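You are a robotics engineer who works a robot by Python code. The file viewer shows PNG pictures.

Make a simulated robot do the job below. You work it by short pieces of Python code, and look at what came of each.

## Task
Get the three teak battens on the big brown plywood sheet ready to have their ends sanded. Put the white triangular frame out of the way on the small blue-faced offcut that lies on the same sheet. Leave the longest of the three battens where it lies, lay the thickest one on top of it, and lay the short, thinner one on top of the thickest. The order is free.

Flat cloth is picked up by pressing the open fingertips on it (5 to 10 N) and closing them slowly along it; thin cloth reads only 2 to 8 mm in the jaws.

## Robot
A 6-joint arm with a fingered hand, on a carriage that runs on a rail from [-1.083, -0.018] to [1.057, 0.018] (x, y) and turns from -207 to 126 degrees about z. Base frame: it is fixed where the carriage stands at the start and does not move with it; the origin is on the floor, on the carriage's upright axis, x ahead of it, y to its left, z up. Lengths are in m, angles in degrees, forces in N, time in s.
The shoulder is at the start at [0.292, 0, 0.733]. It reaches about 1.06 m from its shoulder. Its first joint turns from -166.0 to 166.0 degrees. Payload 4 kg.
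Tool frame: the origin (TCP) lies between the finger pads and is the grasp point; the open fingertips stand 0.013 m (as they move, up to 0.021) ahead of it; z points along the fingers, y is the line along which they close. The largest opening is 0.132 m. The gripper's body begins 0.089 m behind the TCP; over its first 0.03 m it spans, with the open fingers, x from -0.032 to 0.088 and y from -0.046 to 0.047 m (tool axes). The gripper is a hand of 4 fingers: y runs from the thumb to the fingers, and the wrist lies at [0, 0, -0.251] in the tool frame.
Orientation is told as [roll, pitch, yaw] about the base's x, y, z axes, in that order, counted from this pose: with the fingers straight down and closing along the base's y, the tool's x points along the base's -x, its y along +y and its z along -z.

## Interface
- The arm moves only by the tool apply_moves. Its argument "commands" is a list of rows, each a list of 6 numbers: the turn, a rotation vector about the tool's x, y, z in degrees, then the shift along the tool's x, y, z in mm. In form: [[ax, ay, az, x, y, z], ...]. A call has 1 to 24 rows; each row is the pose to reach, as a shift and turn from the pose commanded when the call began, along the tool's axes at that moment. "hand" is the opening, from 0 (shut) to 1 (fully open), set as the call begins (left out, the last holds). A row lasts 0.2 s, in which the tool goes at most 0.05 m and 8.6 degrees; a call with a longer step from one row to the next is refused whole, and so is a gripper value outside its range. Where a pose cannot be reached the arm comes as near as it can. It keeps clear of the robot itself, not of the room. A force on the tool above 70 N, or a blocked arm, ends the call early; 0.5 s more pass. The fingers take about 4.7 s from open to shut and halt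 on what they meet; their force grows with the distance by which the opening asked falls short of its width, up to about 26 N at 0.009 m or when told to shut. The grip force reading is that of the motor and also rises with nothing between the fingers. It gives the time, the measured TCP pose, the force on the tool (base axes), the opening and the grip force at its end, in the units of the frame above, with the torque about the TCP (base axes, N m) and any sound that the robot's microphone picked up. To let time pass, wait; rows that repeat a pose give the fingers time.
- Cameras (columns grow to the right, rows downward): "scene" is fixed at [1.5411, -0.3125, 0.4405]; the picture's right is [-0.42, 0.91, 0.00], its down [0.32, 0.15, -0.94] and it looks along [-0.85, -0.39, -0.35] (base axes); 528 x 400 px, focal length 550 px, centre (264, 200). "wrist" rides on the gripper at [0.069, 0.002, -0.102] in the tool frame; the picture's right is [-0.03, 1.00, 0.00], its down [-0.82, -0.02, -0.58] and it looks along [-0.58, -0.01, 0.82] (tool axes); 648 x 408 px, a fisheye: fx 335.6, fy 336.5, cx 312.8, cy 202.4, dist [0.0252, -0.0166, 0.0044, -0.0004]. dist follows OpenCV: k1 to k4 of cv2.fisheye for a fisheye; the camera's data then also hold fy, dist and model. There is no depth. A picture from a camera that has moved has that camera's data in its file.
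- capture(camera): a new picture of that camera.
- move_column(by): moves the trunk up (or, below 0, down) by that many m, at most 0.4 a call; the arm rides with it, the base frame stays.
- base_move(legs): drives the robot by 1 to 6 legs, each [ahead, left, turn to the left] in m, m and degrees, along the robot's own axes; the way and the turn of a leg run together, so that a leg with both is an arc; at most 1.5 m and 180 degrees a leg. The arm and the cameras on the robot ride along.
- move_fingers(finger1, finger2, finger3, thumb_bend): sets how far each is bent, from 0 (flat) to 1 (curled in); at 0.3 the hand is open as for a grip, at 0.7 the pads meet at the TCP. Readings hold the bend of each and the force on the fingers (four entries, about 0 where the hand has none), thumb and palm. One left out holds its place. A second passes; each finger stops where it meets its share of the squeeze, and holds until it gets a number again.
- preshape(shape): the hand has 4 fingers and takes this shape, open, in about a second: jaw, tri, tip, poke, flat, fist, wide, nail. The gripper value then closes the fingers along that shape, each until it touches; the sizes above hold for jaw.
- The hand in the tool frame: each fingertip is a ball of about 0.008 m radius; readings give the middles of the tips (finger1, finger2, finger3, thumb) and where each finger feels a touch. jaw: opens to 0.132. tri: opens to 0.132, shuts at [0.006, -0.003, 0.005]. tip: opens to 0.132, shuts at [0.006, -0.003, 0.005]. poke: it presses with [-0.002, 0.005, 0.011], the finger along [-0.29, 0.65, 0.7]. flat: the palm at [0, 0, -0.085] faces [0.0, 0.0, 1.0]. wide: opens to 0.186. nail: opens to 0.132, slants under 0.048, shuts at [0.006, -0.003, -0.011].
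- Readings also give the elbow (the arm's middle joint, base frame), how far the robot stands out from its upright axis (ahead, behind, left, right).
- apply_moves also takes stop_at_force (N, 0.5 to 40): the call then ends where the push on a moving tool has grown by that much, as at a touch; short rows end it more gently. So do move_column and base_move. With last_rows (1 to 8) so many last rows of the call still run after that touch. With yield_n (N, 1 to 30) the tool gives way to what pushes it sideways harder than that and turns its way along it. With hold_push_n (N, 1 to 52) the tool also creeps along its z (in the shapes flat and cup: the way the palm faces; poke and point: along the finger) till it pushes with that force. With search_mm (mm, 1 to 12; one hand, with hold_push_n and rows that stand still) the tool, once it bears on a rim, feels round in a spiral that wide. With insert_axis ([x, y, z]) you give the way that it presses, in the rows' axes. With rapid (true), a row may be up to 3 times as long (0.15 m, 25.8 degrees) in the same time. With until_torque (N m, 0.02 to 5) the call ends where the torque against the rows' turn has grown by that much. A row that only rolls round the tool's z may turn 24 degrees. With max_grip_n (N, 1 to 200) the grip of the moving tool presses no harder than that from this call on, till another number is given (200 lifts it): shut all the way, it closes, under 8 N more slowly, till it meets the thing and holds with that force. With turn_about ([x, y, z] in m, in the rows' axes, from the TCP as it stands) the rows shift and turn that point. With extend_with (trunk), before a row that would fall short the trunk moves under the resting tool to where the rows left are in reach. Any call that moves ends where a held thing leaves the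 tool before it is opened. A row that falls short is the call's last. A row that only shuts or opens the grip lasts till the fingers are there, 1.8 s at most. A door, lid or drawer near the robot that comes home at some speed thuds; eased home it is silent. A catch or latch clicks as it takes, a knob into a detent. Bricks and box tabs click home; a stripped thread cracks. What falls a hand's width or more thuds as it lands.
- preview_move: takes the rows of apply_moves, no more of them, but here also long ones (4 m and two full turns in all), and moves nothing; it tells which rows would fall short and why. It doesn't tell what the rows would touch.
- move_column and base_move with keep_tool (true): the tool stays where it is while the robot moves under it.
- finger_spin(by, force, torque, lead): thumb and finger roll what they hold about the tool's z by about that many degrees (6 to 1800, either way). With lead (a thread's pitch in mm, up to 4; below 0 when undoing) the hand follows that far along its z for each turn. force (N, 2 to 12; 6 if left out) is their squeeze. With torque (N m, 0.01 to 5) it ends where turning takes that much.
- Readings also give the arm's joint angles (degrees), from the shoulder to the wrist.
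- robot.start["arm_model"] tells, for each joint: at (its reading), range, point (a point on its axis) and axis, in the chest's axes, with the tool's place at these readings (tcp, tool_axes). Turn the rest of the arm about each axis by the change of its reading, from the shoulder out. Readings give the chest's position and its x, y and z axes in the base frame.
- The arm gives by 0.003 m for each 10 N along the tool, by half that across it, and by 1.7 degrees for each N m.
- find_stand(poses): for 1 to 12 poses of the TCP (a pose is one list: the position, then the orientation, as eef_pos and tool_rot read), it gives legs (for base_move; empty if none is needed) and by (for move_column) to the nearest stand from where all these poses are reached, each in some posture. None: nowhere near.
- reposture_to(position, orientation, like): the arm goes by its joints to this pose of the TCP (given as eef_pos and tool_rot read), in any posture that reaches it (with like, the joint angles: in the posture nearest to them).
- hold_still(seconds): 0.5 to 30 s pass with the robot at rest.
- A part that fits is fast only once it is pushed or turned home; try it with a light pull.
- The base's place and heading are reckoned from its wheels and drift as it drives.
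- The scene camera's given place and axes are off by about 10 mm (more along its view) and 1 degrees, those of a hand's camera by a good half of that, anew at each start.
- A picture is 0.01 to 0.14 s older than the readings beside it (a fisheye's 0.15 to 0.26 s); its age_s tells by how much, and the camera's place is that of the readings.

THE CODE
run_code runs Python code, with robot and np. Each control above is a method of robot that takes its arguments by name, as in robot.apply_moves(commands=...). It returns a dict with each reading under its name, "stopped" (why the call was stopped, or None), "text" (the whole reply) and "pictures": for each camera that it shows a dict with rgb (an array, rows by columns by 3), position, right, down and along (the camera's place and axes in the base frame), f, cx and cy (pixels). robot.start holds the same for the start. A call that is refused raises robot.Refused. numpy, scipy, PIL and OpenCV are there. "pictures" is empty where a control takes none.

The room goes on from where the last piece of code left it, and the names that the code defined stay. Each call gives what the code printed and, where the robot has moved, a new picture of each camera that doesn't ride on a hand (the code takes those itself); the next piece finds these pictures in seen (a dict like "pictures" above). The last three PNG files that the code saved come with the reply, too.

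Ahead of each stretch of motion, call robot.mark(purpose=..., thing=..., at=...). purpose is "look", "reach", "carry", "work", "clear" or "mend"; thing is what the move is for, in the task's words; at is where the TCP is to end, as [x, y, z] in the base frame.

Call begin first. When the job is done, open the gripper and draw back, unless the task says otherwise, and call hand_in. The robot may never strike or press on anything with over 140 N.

Request:
begin()

```text
The code runs in /workdir/runs/start0.
time_s: 0.0
eef_pos: [0.3603, -0.4031, 0.3183]
tool_rot: [0.0, 0.0, 0.0]
ft_force: [0.0, 0.3, 0.4]
ft_torque: [0.0, -0.02, -0.02]
gripper_width: 0.1321
grasp_force: 0.0
shape: jaw
bend: [0.3, 0.3, 0.3, 0.3]
finger forces: [0.0, 0.1, 0.1, 0.0, 0.0, 0.0]
fingertips: [[0.0173, 0.0739, 0.0052], [-0.0178, 0.0744, 0.0058], [-0.0179, -0.0737, 0.0044], [0.0177, -0.074, 0.0052]]
joint angles: [80.3, 54.6, 0.0, 125.4, -75.6, 0.0, -94.8]
elbow: [0.3566, -0.3632, 0.9459]
trunk travel left (down, up): [-0.048, 0.58]
robot x, y, heading: [-0.0026, 0.0028, -0.2]
stands out: [1.289, 1.315, 0.238, 0.486]
chest position: [0.2914, 0.0002, 0.7327]
chest axes: [[1.0, 0.0, 0.0], [0.0, 1.0, 0.0], [0.0, 0.0, 1.0]]
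at 0 s; pictures: scene
```

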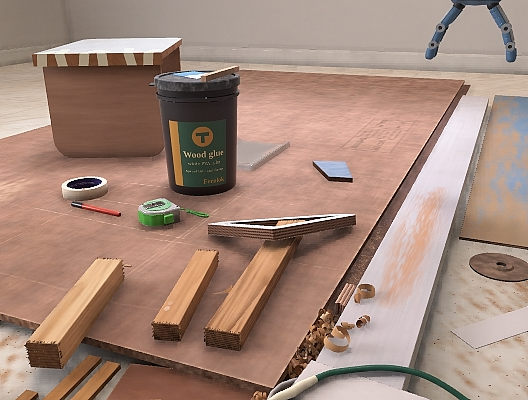

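```python
from PIL import Image
import cv2
print({k:v for k,v in robot.start.items() if k not in('pictures','text')})
s=robot.capture(camera='scene'); w=robot.capture(camera='wrist')
S=s['pictures']['scene']; W=w['pictures']['wrist']
for P in (S,W): print({k:v for k,v in P.items() if k!='rgb'})
Image.fromarray(S['rgb']).resize((1584,1200),Image.LANCZOS).save('s.png')
Image.fromarray(W['rgb']).resize((1296,816),Image.LANCZOS).save('w.png')
```

```text
{'stopped': None, 'time_s': 0.0, 'eef_pos': [0.3603, -0.4031, 0.3183], 'tool_rot': [0.0, 0.0, 0.0], 'ft_force': [0.0, 0.3, 0.4], 'ft_torque': [0.0, -0.02, -0.02], 'gripper_width': 0.1321, 'grasp_force': 0.0, 'shape': 'jaw', 'bend': [0.3, 0.3, 0.3, 0.3], 'finger forces': [0.0, 0.1, 0.1, 0.0, 0.0, 0.0], 'fingertips': [[0.0173, 0.0739, 0.0052], [-0.0178, 0.0744, 0.0058], [-0.0179, -0.0737, 0.0044], [0.0177, -0.074, 0.0052]], 'joint angles': [80.3, 54.6, 0.0, 125.4, -75.6, 0.0, -94.8], 'elbow': [0.3566, -0.3632, 0.9459], 'trunk travel left (down, up)': [-0.048, 0.58], 'robot x, y, heading': [-0.0026, 0.0028, -0.2], 'stands out': [1.289, 1.315, 0.238, 0.486], 'chest position': [0.2914, 0.0002, 0.7327], 'chest axes': [[1.0, 0.0, 0.0], [0.0, 1.0, 0.0], [0.0, 0.0, 1.0]], 'arm_model': {'at': [80.34, 54.59, 0.0, 125.41, -75.58, 0.0, -94.77], 'range': [[-164.0, 164.0], [-84.0, 118.0], [0.0, 0.0], [2.0, 147.0], [-164.0, 164.0], [-115.0, 115.0], [-172.0, 172.0]], 'point': [[0.0, 0.0, -0.1625], [0.0, 0.0, 0.0], [0.0174, -0.1022, 0.0737], [0.0619, -0.3636, 0.213], [0.0686, -0.403, 0.0927], [0.0686, -0.403, -0.163], [0.0686, -0.403, -0.233]], 'axis': [[0.0, 0.0, -1.0], [0.9858, 0.1677, 0.0], [0.0, 0.0, 0.0], [0.9858, 0.1677, 0.0], [0.0, 0.0, -1.0], [0.083, 0.9966, 0.0], [0.0, 0.0, -1.0]], 'slides': [False, False, False, False, False, False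, False], 'tcp': [0.0686, -0.403, -0.4143], 'tool_axes': [[-1.0, -0.0001, 0.0], [-0.0001, 1.0, 0.0], [0.0, 0.0, -1.0]]}}
{'position': array([ 1.5411, -0.3125,  0.4405]), 'right': array([-0.4196,  0.9077,  0.    ]), 'down': array([ 0.3165,  0.1463, -0.9373]), 'along': array([-0.8507, -0.3933, -0.3486]), 'f': 549.5, 'cx': 264.0, 'cy': 200.0, 'age_s': 0.044}
{'position': array([ 0.2907, -0.4007,  0.4189]), 'right': array([0.0258, 0.9997, 0.0014]), 'down': array([ 0.8158, -0.0219,  0.5778]), 'along': array([ 0.5776, -0.0138, -0.8161]), 'f': 335.6, 'cx': 312.8, 'cy': 202.4, 'fy': 336.5, 'dist': array([ 0.0252, -0.0166,  0.0044, -0.0004]), 'model': 'fisheye', 'age_s': 0.233}
at 0 s; pictures: s.png, w.png
```

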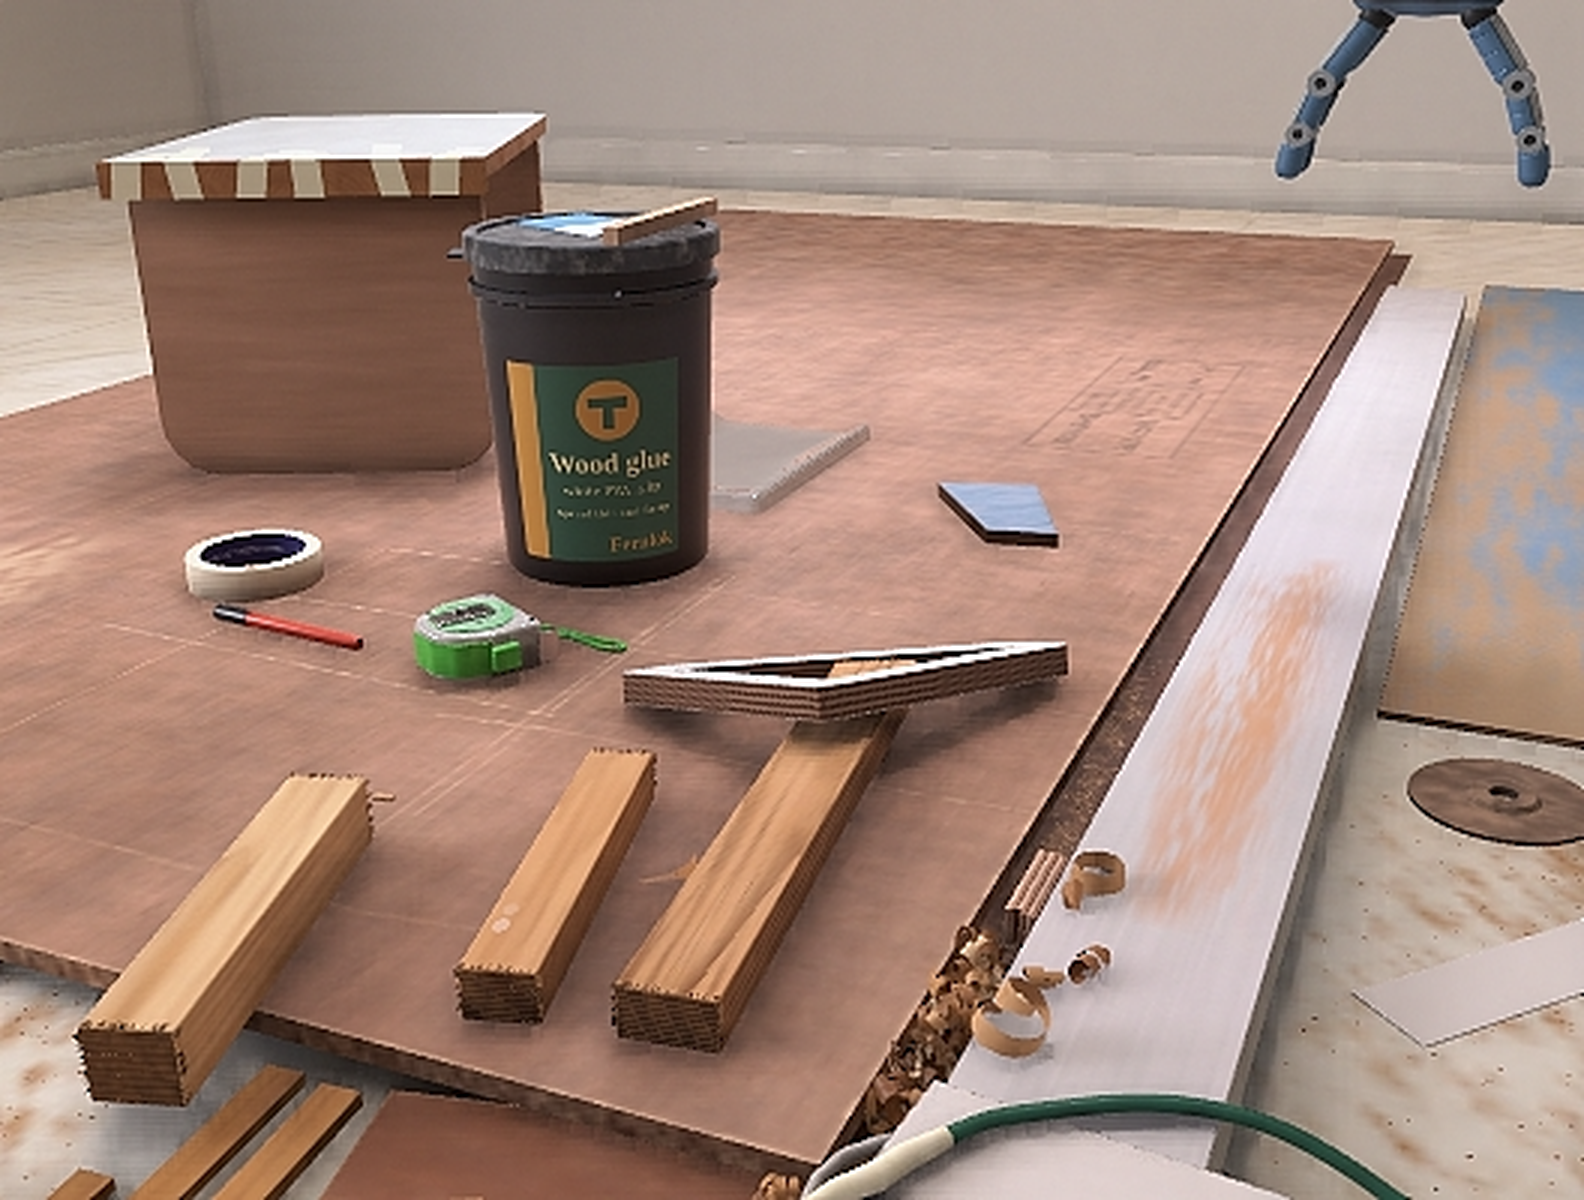

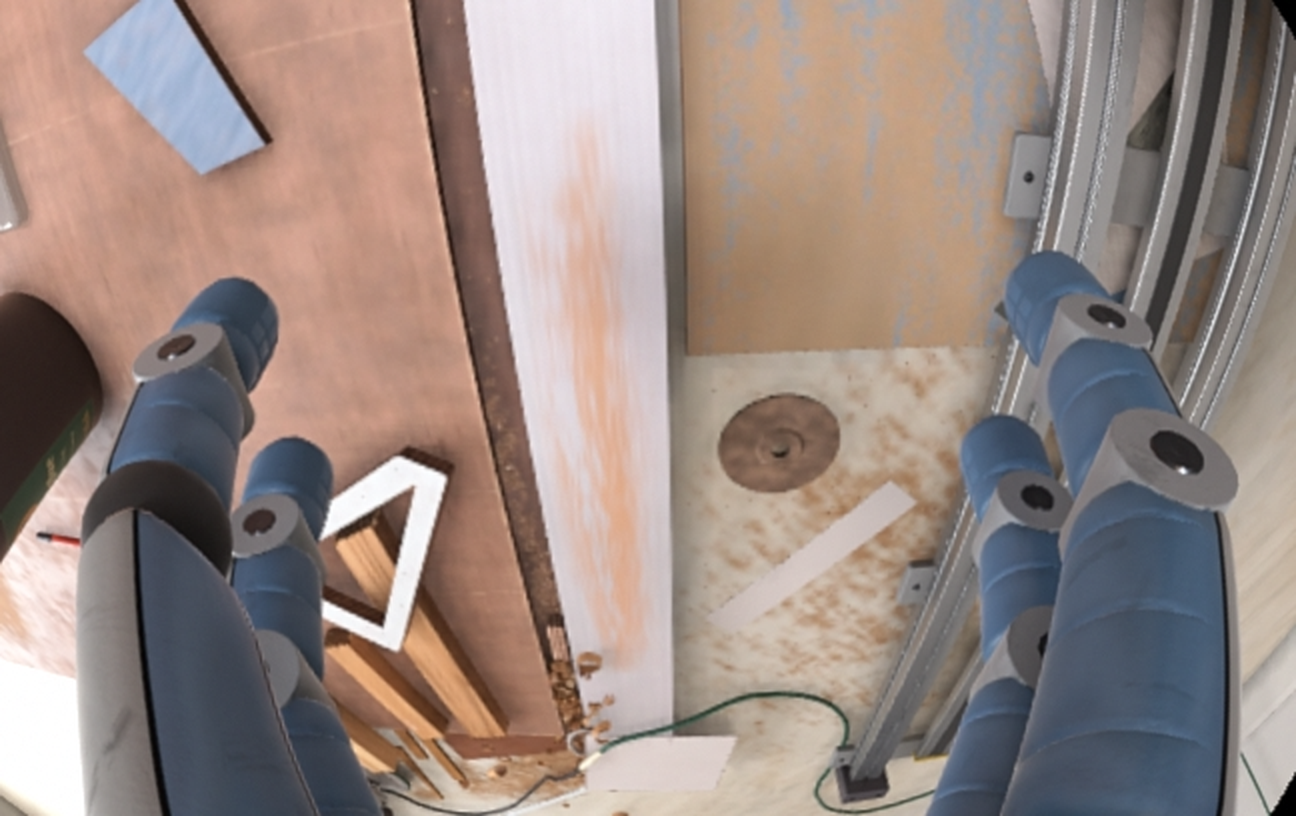

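```python
def ray(P,u,v):
    if P.get('model')=='fisheye':
        x=(u-P['cx'])/P['f']; y=(v-P['cy'])/P['fy']; td=np.hypot(x,y); k=P['dist']; t=td
        for _ in range(20):
            t=t-(t*(1+k[0]*t**2+k[1]*t**4+k[2]*t**6+k[3]*t**8)-td)/(1+3*k[0]*t**2+5*k[1]*t**4+7*k[2]*t**6+9*k[3]*t**8)
        d=np.array([np.sin(t)*x/max(td,1e-9),np.sin(t)*y/max(td,1e-9),np.cos(t)])
    else:
        d=np.array([(u-P['cx'])/P['f'],(v-P['cy'])/P['f'],1.])
    d=d[0]*np.array(P['right'])+d[1]*np.array(P['down'])+d[2]*np.array(P['along'])
    return np.array(P['position'],float),d/np.linalg.norm(d)
def proj(P,X):
    X=np.atleast_2d(np.array(X,float))-np.array(P['position'])
    x=X@np.array(P['right']);y=X@np.array(P['down']);z=X@np.array(P['along'])
    if P.get('model')=='fisheye':
        r=np.hypot(x,y);t=np.arctan2(r,z);k=P['dist'];td=t*(1+k[0]*t**2+k[1]*t**4+k[2]*t**6+k[3]*t**8)
        return np.stack([P['cx']+P['f']*td*x/np.maximum(r,1e-9),P['cy']+P['fy']*td*y/np.maximum(r,1e-9)],-1)
    return np.stack([P['cx']+P['f']*x/z,P['cy']+P['f']*y/z],-1)
def onz(P,u,v,z):
    o,d=ray(P,u,v); return o+d*(z-o[2])/d[2]
def tri(*obs):
    A=np.zeros((3,3));b=np.zeros(3);rs=[ray(P,*uv) for P,uv in obs]
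    for o,d in rs:
        M=np.eye(3)-np.outer(d,d);A+=M;b+=M@o
    X=np.linalg.solve(A,b)
    return X,[float(np.linalg.norm(np.cross(X-o,d))) for o,d in rs]
from PIL import ImageDraw
def crop(P,box,k,name,grid=10,pts=None):
    x0,y0,x1,y1=box
    im=Image.fromarray(P['rgb']).crop(box).resize(((x1-x0)*k,(y1-y0)*k),Image.BICUBIC)
    d=ImageDraw.Draw(im)
    if grid:
        for x in range((x0//grid+1)*grid,x1,grid):
            X=(x-x0+.5)*k; d.line([(X,0),(X,8)],fill=(255,255,0)); d.text((X+2,8),str(x),fill=(255,255,0))
        for y in range((y0//grid+1)*grid,y1,grid):
            Y=(y-y0+.5)*k; d.line([(0,Y),(8,Y)],fill=(255,255,0)); d.text((10,Y-5),str(y),fill=(255,255,0))
    if pts is not None:
        for u,v in pts:
            X=(u-x0+.5)*k;Y=(v-y0+.5)*k; d.ellipse([X-3,Y-3,X+3,Y+3],outline=(0,255,0))
    im.save(name)
np.set_printoptions(precision=4,suppress=True)
S0,W0=S,W
crop(S0,(190,145,370,260),8,'a.png')
crop(W0,(20,0,260,380),3,'b.png',20)
crop(S0,(10,225,310,385),5,'c.png',20)
```

```text
at 0 s; pictures: a.png, b.png, c.png
```

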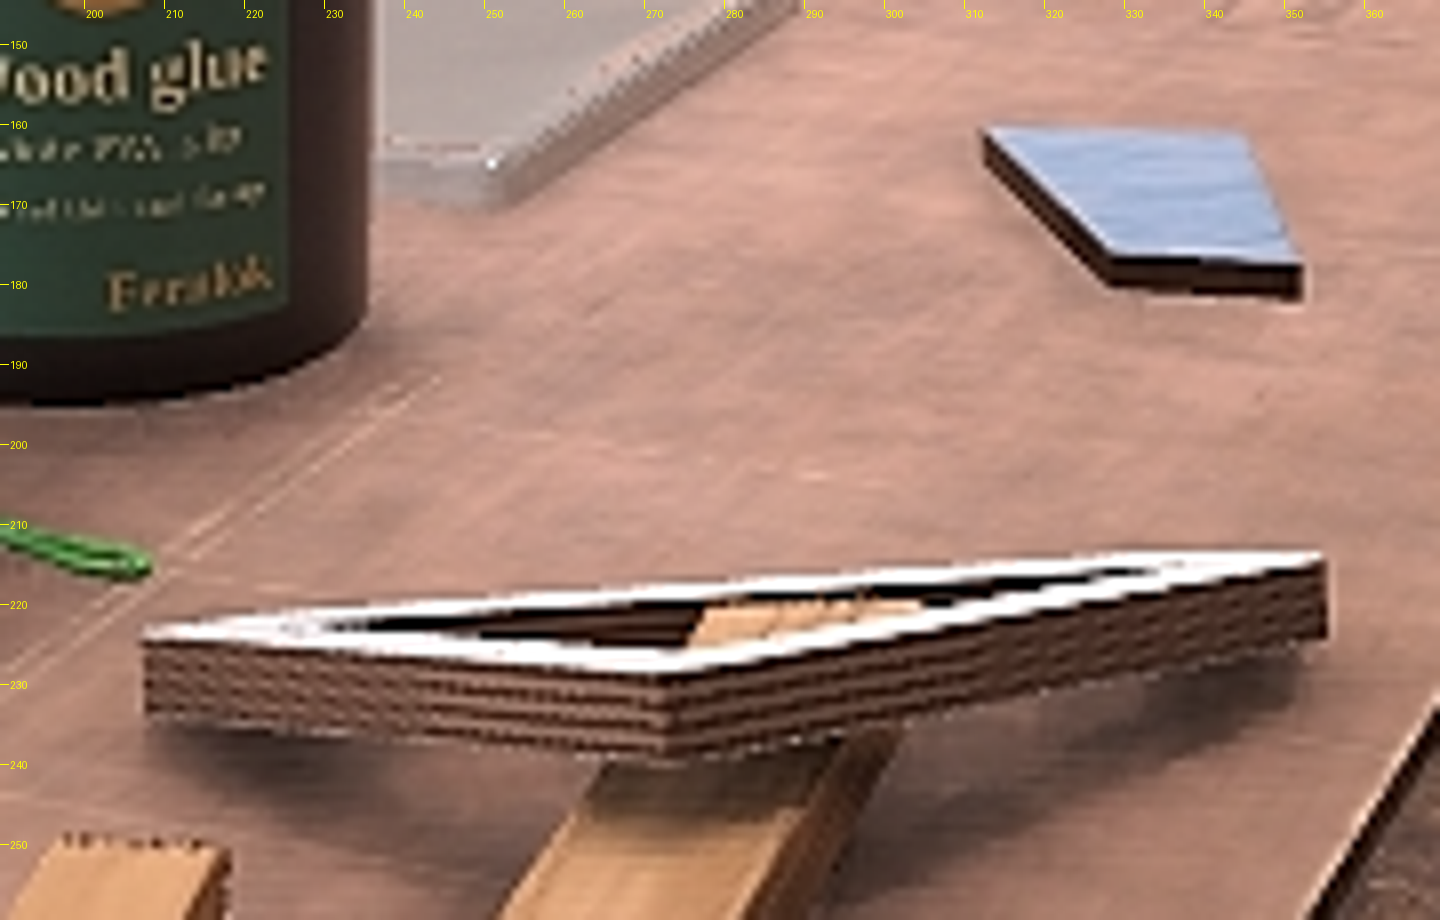

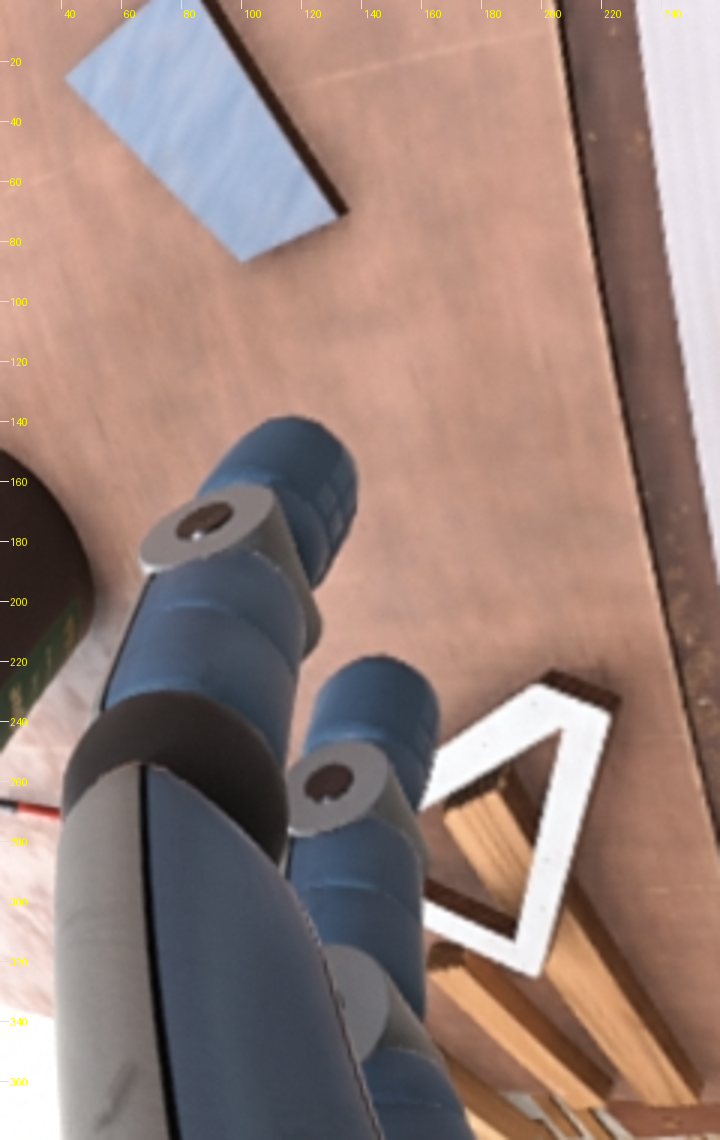

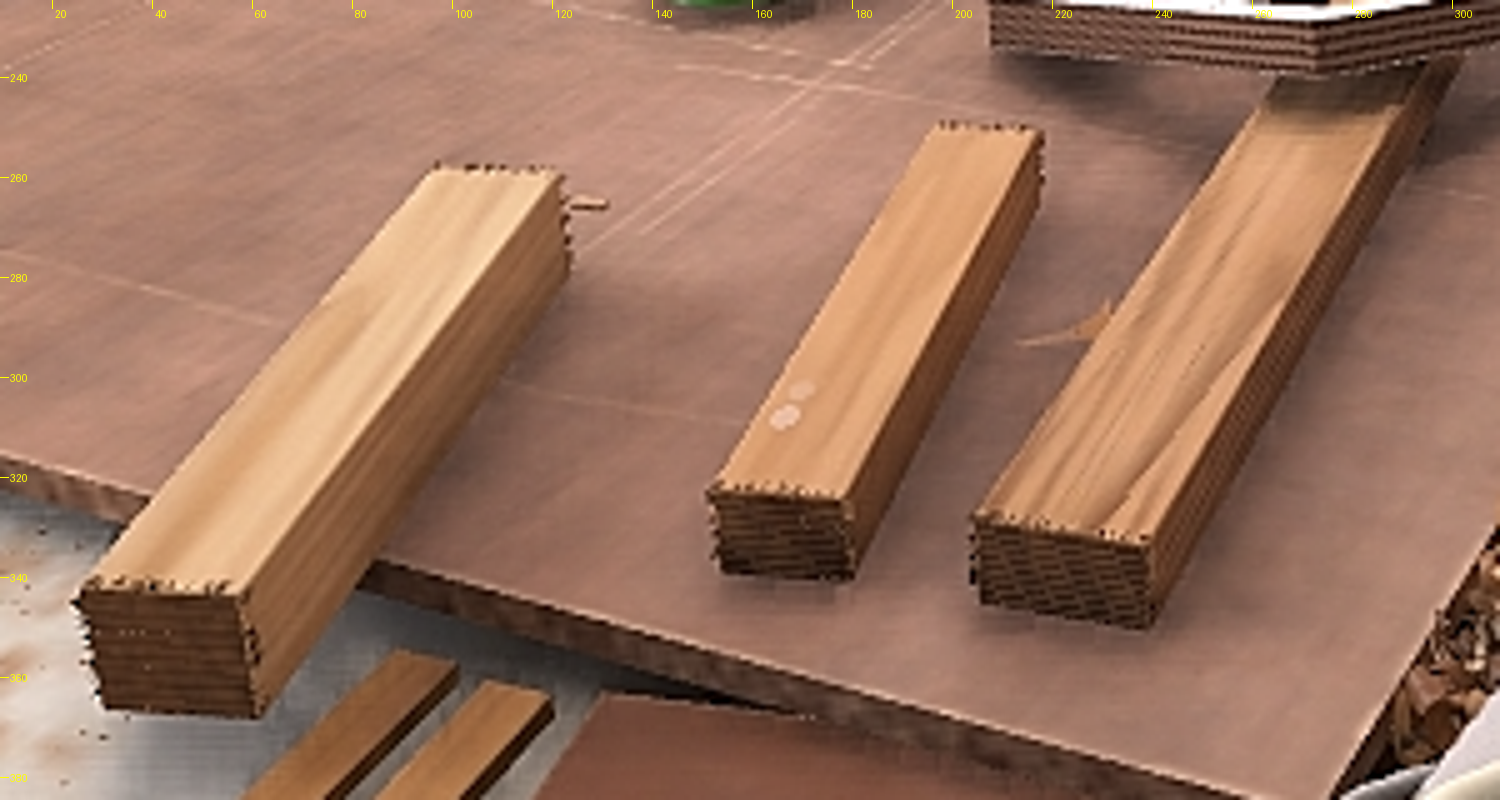

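```python
pairs={'blue near-left':((328,176.2),(100,86.5)),'blue near-right':((352,177.3),(132.5,71.5)),'blue far-left':((312,160.5),(41,25.5)),
'frame near':((273,228.5),(199,324.5)),'frame right':((355,214),(223,238)),'frame far right':((333,213.5),(199,227.5)),
'long near right top':((239.5,333),(248,367.5)),'long far left top':((277.5,220),(167.5,271)),'short far left':((196.5,250),(162.5,322)),'short far right':((217,250.5),(174,320))}
for k,(a,b) in pairs.items(): print(k,tri((S0,a),(W0,b)))
for z in (0.04,0.05,0.06):
  print('sheet z',z)
  for k,bot,top in (('thick',[(30.5,366),(61.5,368),(123,279)],[(26,342),(58,343.5),(121,259),(96,258)]),('short',[(153.5,339),(180,340),(217,265)],[(152,322.5),(179,324),(217,250.5),(196.5,250)]),('long',[(205.5,345),(240,350)],[(204.5,327.5),(239.5,333),(304,220),(277.5,220)])):
    B=[onz(S0,*p,z) for p in bot]
    hs=[]
    for b,t in zip(B,top):
        o,d=ray(S0,*t); s_=np.dot((b-o)[:2],d[:2])/np.dot(d[:2],d[:2]); hs.append((o+s_*d)[2]-z)
    h=np.mean(hs); print(k,np.round(hs,4),[onz(S0,*p,z+h).round(3) for p in top])
```

```text
blue near-left (array([ 0.3704, -0.6835,  0.0416]), [0.007055995078569091, 0.007055995078569054])
blue near-right (array([ 0.3586, -0.6286,  0.0432]), [0.007466951986292651, 0.007466951986292444])
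blue far-left (array([ 0.2671, -0.7618,  0.0424]), [0.0066530337176444335, 0.006653033717644448])
frame near (array([ 0.8015, -0.6314,  0.0861]), [0.008758115236952385, 0.008758115236952534])
frame right (array([ 0.6104, -0.549 ,  0.0573]), [0.008238748509385255, 0.008238748509385097])
frame far right (array([ 0.6017, -0.5913,  0.0455]), [0.011552519908513678, 0.011552519908513515])
long near right top (array([ 1.0316, -0.5778,  0.0506]), [0.003835018470245177, 0.0038350184702451964])
long far left top (array([ 0.693 , -0.6698,  0.0528]), [0.009552177558313089, 0.009552177558313035])
short far left (array([ 0.8588, -0.7409,  0.05  ]), [0.00924909138934896, 0.009249091389348802])
short far right (array([ 0.8468, -0.7095,  0.0503]), [0.009458465614485153, 0.009458465614485234])
sheet z 0.04
thick [0.0328 0.0331 0.0335] [array([ 1.176, -0.778,  0.073]), array([ 1.163, -0.743,  0.073]), array([ 0.963, -0.814,  0.073]), array([ 0.976, -0.85 ,  0.073])]
short [0.0239 0.0231 0.0254] [array([ 1.072, -0.681,  0.064]), array([ 1.061, -0.649,  0.064]), array([ 0.861, -0.709,  0.064]), array([ 0.873, -0.739,  0.064])]
long [0.025 0.024] [array([ 1.055, -0.616,  0.065]), array([ 1.048, -0.573,  0.065]), array([ 0.687, -0.629,  0.065]), array([ 0.707, -0.672,  0.065])]
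sheet z 0.05
thick [0.0319 0.0323 0.0327] [array([ 1.185, -0.766,  0.082]), array([ 1.172, -0.732,  0.082]), array([ 0.977, -0.802,  0.082]), array([ 0.99 , -0.837,  0.082])]
short [0.0233 0.0225 0.0247] [array([ 1.084, -0.672,  0.074]), array([ 1.073, -0.641,  0.074]), array([ 0.878, -0.699,  0.074]), array([ 0.89 , -0.728,  0.074])]
long [0.0244 0.0234] [array([ 1.067, -0.609,  0.074]), array([ 1.06 , -0.566,  0.074]), array([ 0.708, -0.621,  0.074]), array([ 0.727, -0.663,  0.074])]
sheet z 0.06
thick [0.0311 0.0315 0.0318] [array([ 1.194, -0.755,  0.091]), array([ 1.182, -0.722,  0.091]), array([ 0.991, -0.789,  0.091]), array([ 1.004, -0.824,  0.091])]
short [0.0227 0.022  0.0241] [array([ 1.096, -0.662,  0.083]), array([ 1.085, -0.632,  0.083]), array([ 0.895, -0.689,  0.083]), array([ 0.906, -0.718,  0.083])]
long [0.0238 0.0228] [array([ 1.079, -0.601,  0.083]), array([ 1.072, -0.56 ,  0.083]), array([ 0.729, -0.613,  0.083]), array([ 0.748, -0.654,  0.083])]
at 0 s; pictures: none, as the robot has not moved
```

```python
from scipy.spatial.transform import Rotation as Rot
R0=np.diag([-1.,1,-1])
def Rof(rpy): return Rot.from_euler('xyz',rpy,degrees=True).as_matrix()@R0
def rpyof(R): return Rot.from_matrix(R@R0.T).as_euler('xyz',degrees=True)
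def tips(r): return np.array(r['eef_pos'])+np.array(r['fingertips'])@Rof(r['tool_rot']).T
r0=robot.start
T=tips(r0); print(T)
crop(S0,(410,0,528,80),10,'a.png',pts=proj(S0,T))
crop(W0,(60,100,620,280),3,'b.png',20,pts=proj(W0,T))
print(proj(S0,T),proj(W0,T))
poses=[[0.32,-0.70,0.06,0,0,-150],[0.7,-0.65,0.06,0,0,-150],[1.06,-0.80,0.05,0,0,-162],[0.96,-0.70,0.05,0,0,-162],[0.87,-0.62,0.1,0,0,-171],[1.06,-0.80,0.2,0,0,-162],[0.7,-0.65,0.25,0,0,-150]]
print(robot.find_stand(poses=poses))
```

```text
[[ 0.343  -0.3292  0.3131]
 [ 0.3781 -0.3287  0.3125]
 [ 0.3782 -0.4768  0.3139]
 [ 0.3426 -0.4771  0.3131]]
[[514.3417  65.3571]
 [513.9844  67.6976]
 [433.5584  63.163 ]
 [436.089   61.7409]] [[501.0718 150.3726]
 [480.5908 221.1266]
 [146.4223 230.322 ]
 [121.3098 158.6854]]
{'stopped': None, 'text': 'legs: [[0.7333, 0.0124, 0.0], [0.0, 0.0, -90.0]]\nby: 0.0', 'legs': [[0.7333, 0.0124, 0.0], [0.0, 0.0, -90.0]], 'by': 0.0, 'pictures': {}}
at 0 s; pictures: scene, a.png, b.png
```

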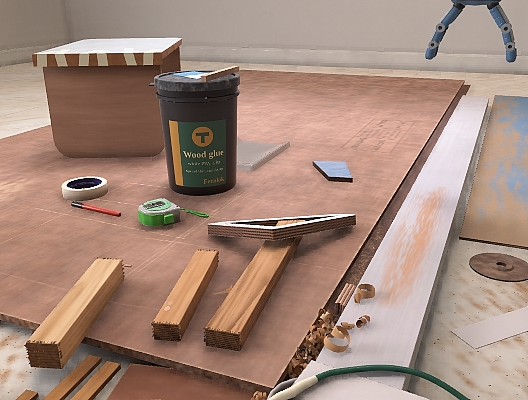

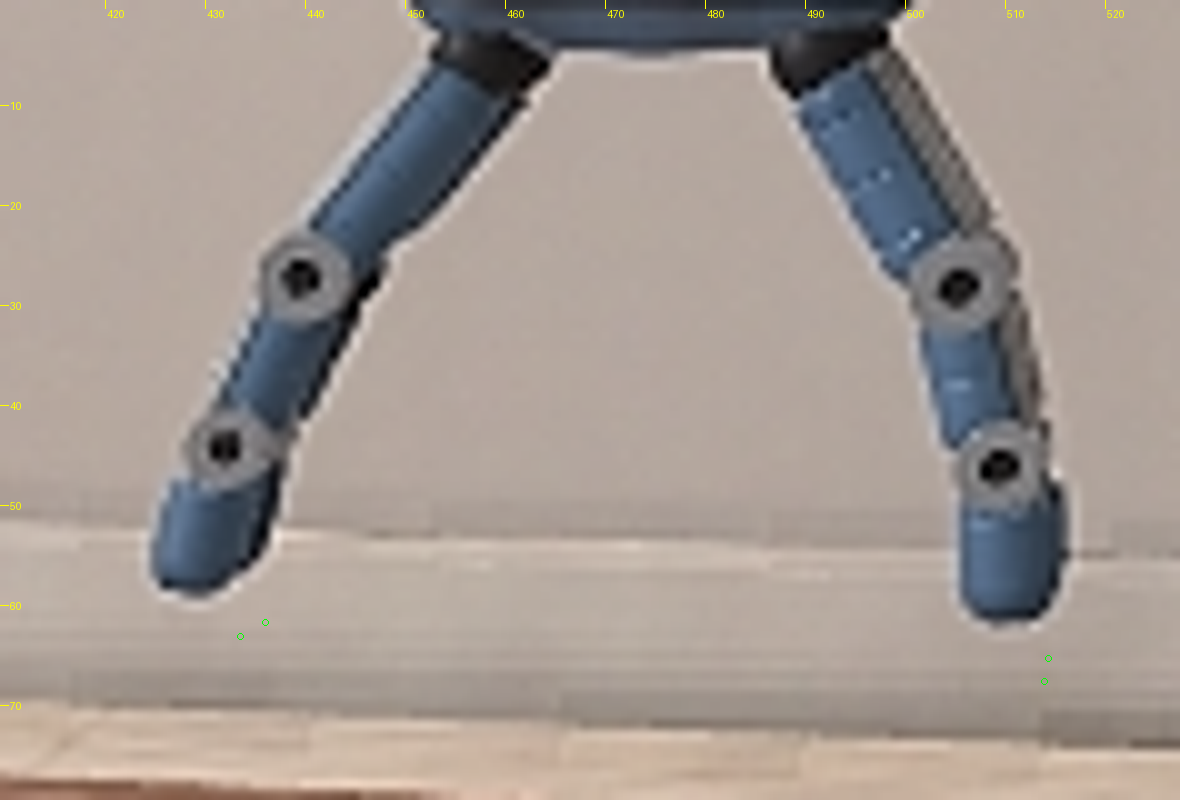

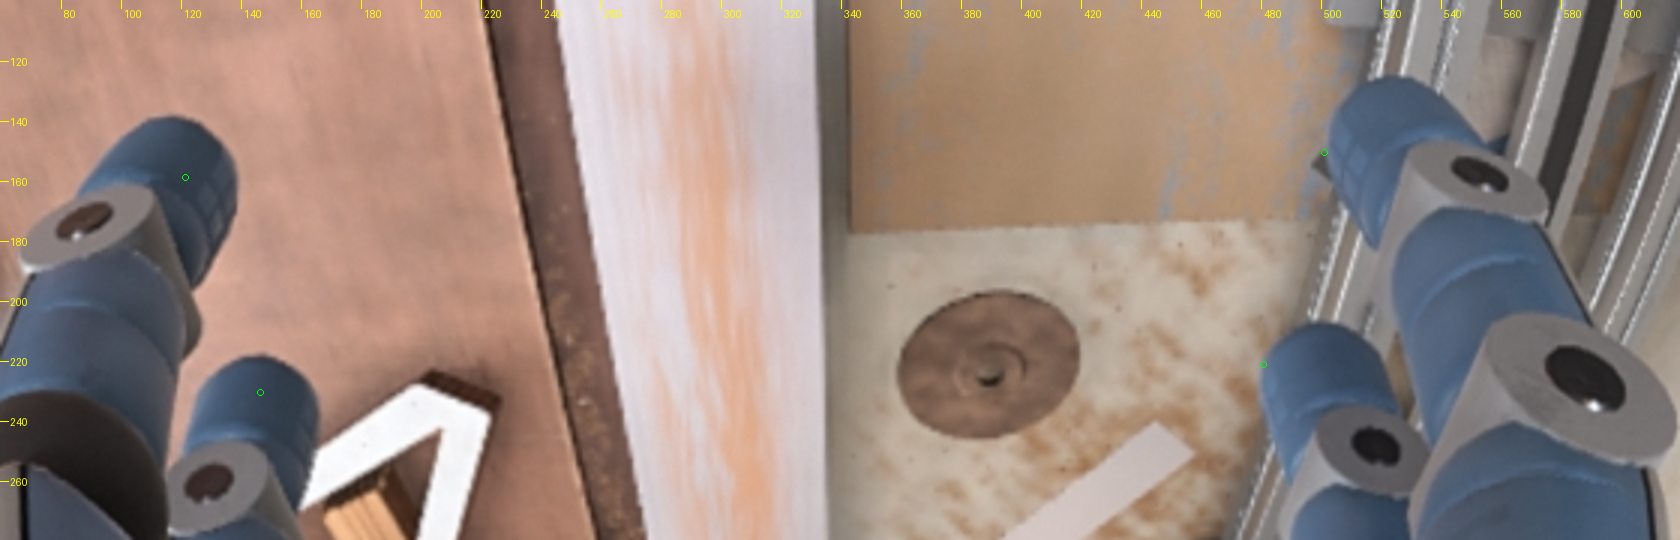

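```python
shots={}
def snap(name):
    w=robot.capture(camera='wrist'); s=robot.capture(camera='scene')
    shots[name]=dict(W=w['pictures']['wrist'],S=s['pictures']['scene'],r=last)
    Image.fromarray(shots[name]['W']['rgb']).resize((1296,816),Image.LANCZOS).save('w_%s.png'%name)
    return shots[name]
def brief(r):
    print({k:r.get(k) for k in ('stopped','time_s','eef_pos','tool_rot','ft_force','ft_torque','gripper_width','grasp_force','finger forces','joint angles')})
shots['0']=dict(W=W0,S=S0,r=r0)
robot.mark(purpose='reach',thing='white triangular frame',at=[0.33,-0.35,0.318])
last=robot.base_move(legs=[[0.7333,0.0124,0.0]]); print(last['text'])
if not last['stopped']:
    snap('1')
    last=robot.base_move(legs=[[0,0,-90.0]]); print(last['text'])
    snap('2')
```

```text
time_s: 3.9
eef_pos: [1.1025, -0.3927, 0.3184]
tool_rot: [0.0, 0.0, -0.4]
ft_force: [0.9, -0.6, 0.1]
ft_torque: [0.0, -0.01, -0.01]
gripper_width: 0.1321
grasp_force: 0.1
shape: jaw
bend: [0.3, 0.3, 0.3, 0.3]
finger forces: [0.0, 0.0, 0.0, 0.0, 0.1, 0.0]
fingertips: [[0.0173, 0.0739, 0.0052], [-0.0178, 0.0744, 0.0058], [-0.0179, -0.0737, 0.0044], [0.0177, -0.074, 0.0052]]
joint angles: [80.3, 54.6, 0.0, 125.4, -75.6, 0.0, -94.8]
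elbow: [1.0941, -0.3521, 0.9459]
trunk travel left (down, up): [-0.048, 0.58]
robot x, y, heading: [0.7446, 0.0107, -0.5]
stands out: [0.546, 2.059, 0.238, 0.486]
chest position: [1.0354, 0.0108, 0.7338]
chest axes: [[1.0, -0.0071, -0.0001], [0.0071, 1.0, 0.0], [0.0001, 0.0, 1.0]]
time_s: 8.0
eef_pos: [0.3458, -0.3499, 0.3179]
tool_rot: [0.0, 0.0, -89.6]
ft_force: [0.3, -0.2, -0.8]
ft_torque: [0.0, 0.02, 0.0]
gripper_width: 0.1321
grasp_force: 0.1
shape: jaw
bend: [0.3, 0.3, 0.3, 0.3]
finger forces: [0.0, 0.1, 0.0, 0.1, 0.0, 0.0]
fingertips: [[0.0173, 0.0739, 0.0052], [-0.0178, 0.0744, 0.0058], [-0.0179, -0.0737, 0.0044], [0.0177, -0.074, 0.0052]]
joint angles: [80.4, 54.6, 0.0, 125.4, -75.6, 0.0, -94.8]
elbow: [0.3819, -0.3437, 0.946]
trunk travel left (down, up): [-0.048, 0.58]
robot x, y, heading: [0.7459, 0.0116, -89.3]
stands out: [0.414, 0.3, 0.544, 2.058]
chest position: [0.7461, -0.2796, 0.7322]
chest axes: [[0.0082, -1.0, 0.0], [1.0, 0.0082, 0.0], [0.0, 0.0, 1.0]]
at 8 s; pictures: scene, w_1.png, w_2.png
```

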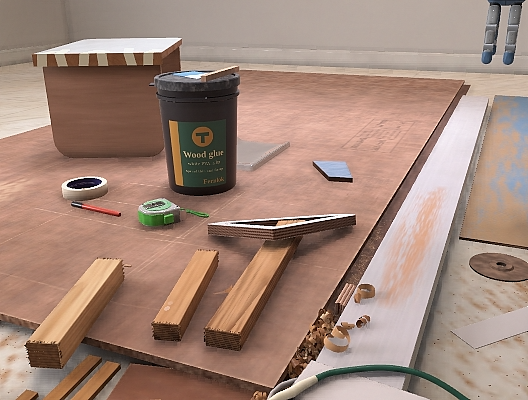

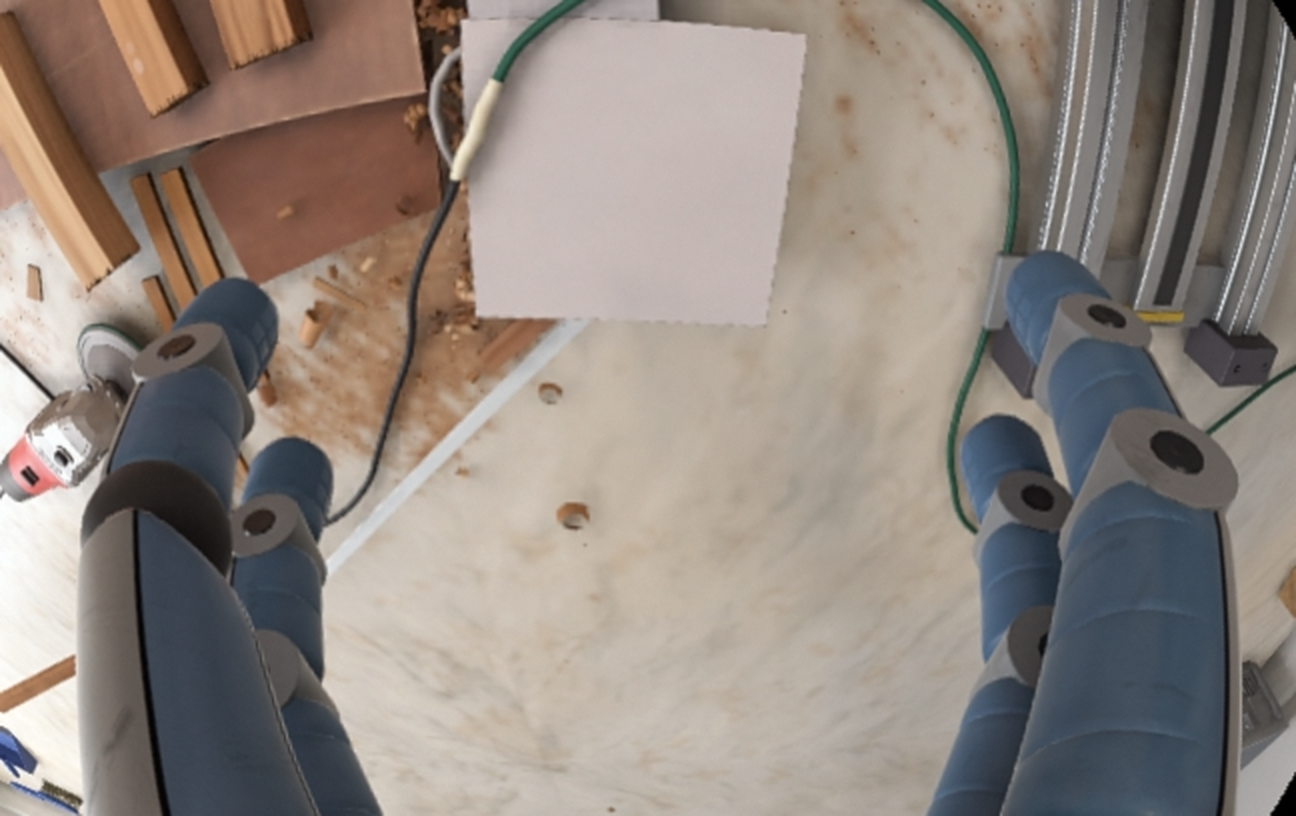

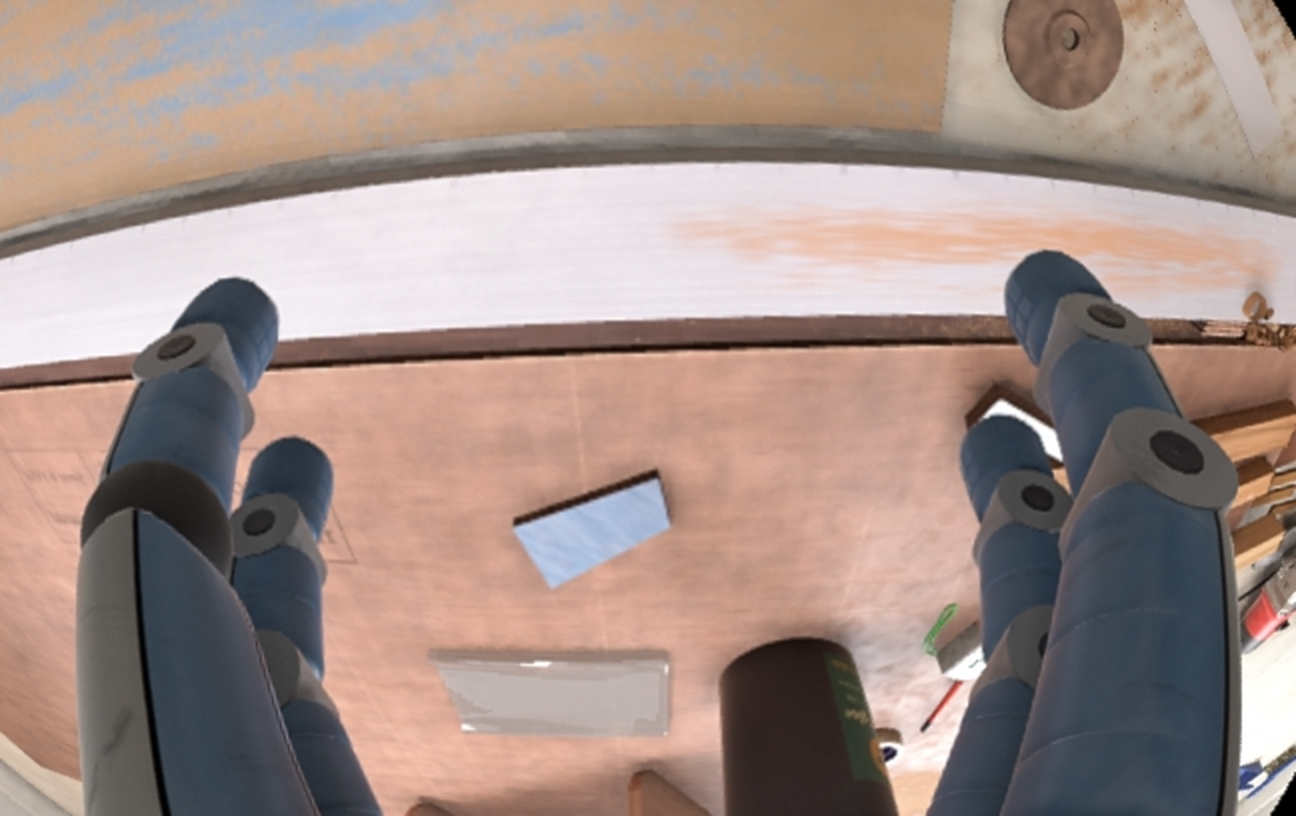

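```python
W1=shots['1']['W'];W2=shots['2']['W'];S2=shots['2']['S']
print({k:v for k,v in S2.items() if k!='rgb'})
crop(W1,(0,0,230,160),6,'a.png')
crop(W2,(240,180,540,375),5,'b.png',20)
crop(S2,(450,0,528,80),10,'c.png',pts=proj(S2,tips(shots['2']['r'])))
```

```text
{'position': array([ 1.5411, -0.3125,  0.4405]), 'right': array([-0.4196,  0.9077,  0.    ]), 'down': array([ 0.3165,  0.1463, -0.9373]), 'along': array([-0.8507, -0.3933, -0.3486]), 'f': 549.5, 'cx': 264.0, 'cy': 200.0, 'age_s': 0.027}
at 8 s; pictures: a.png, b.png, c.png
```

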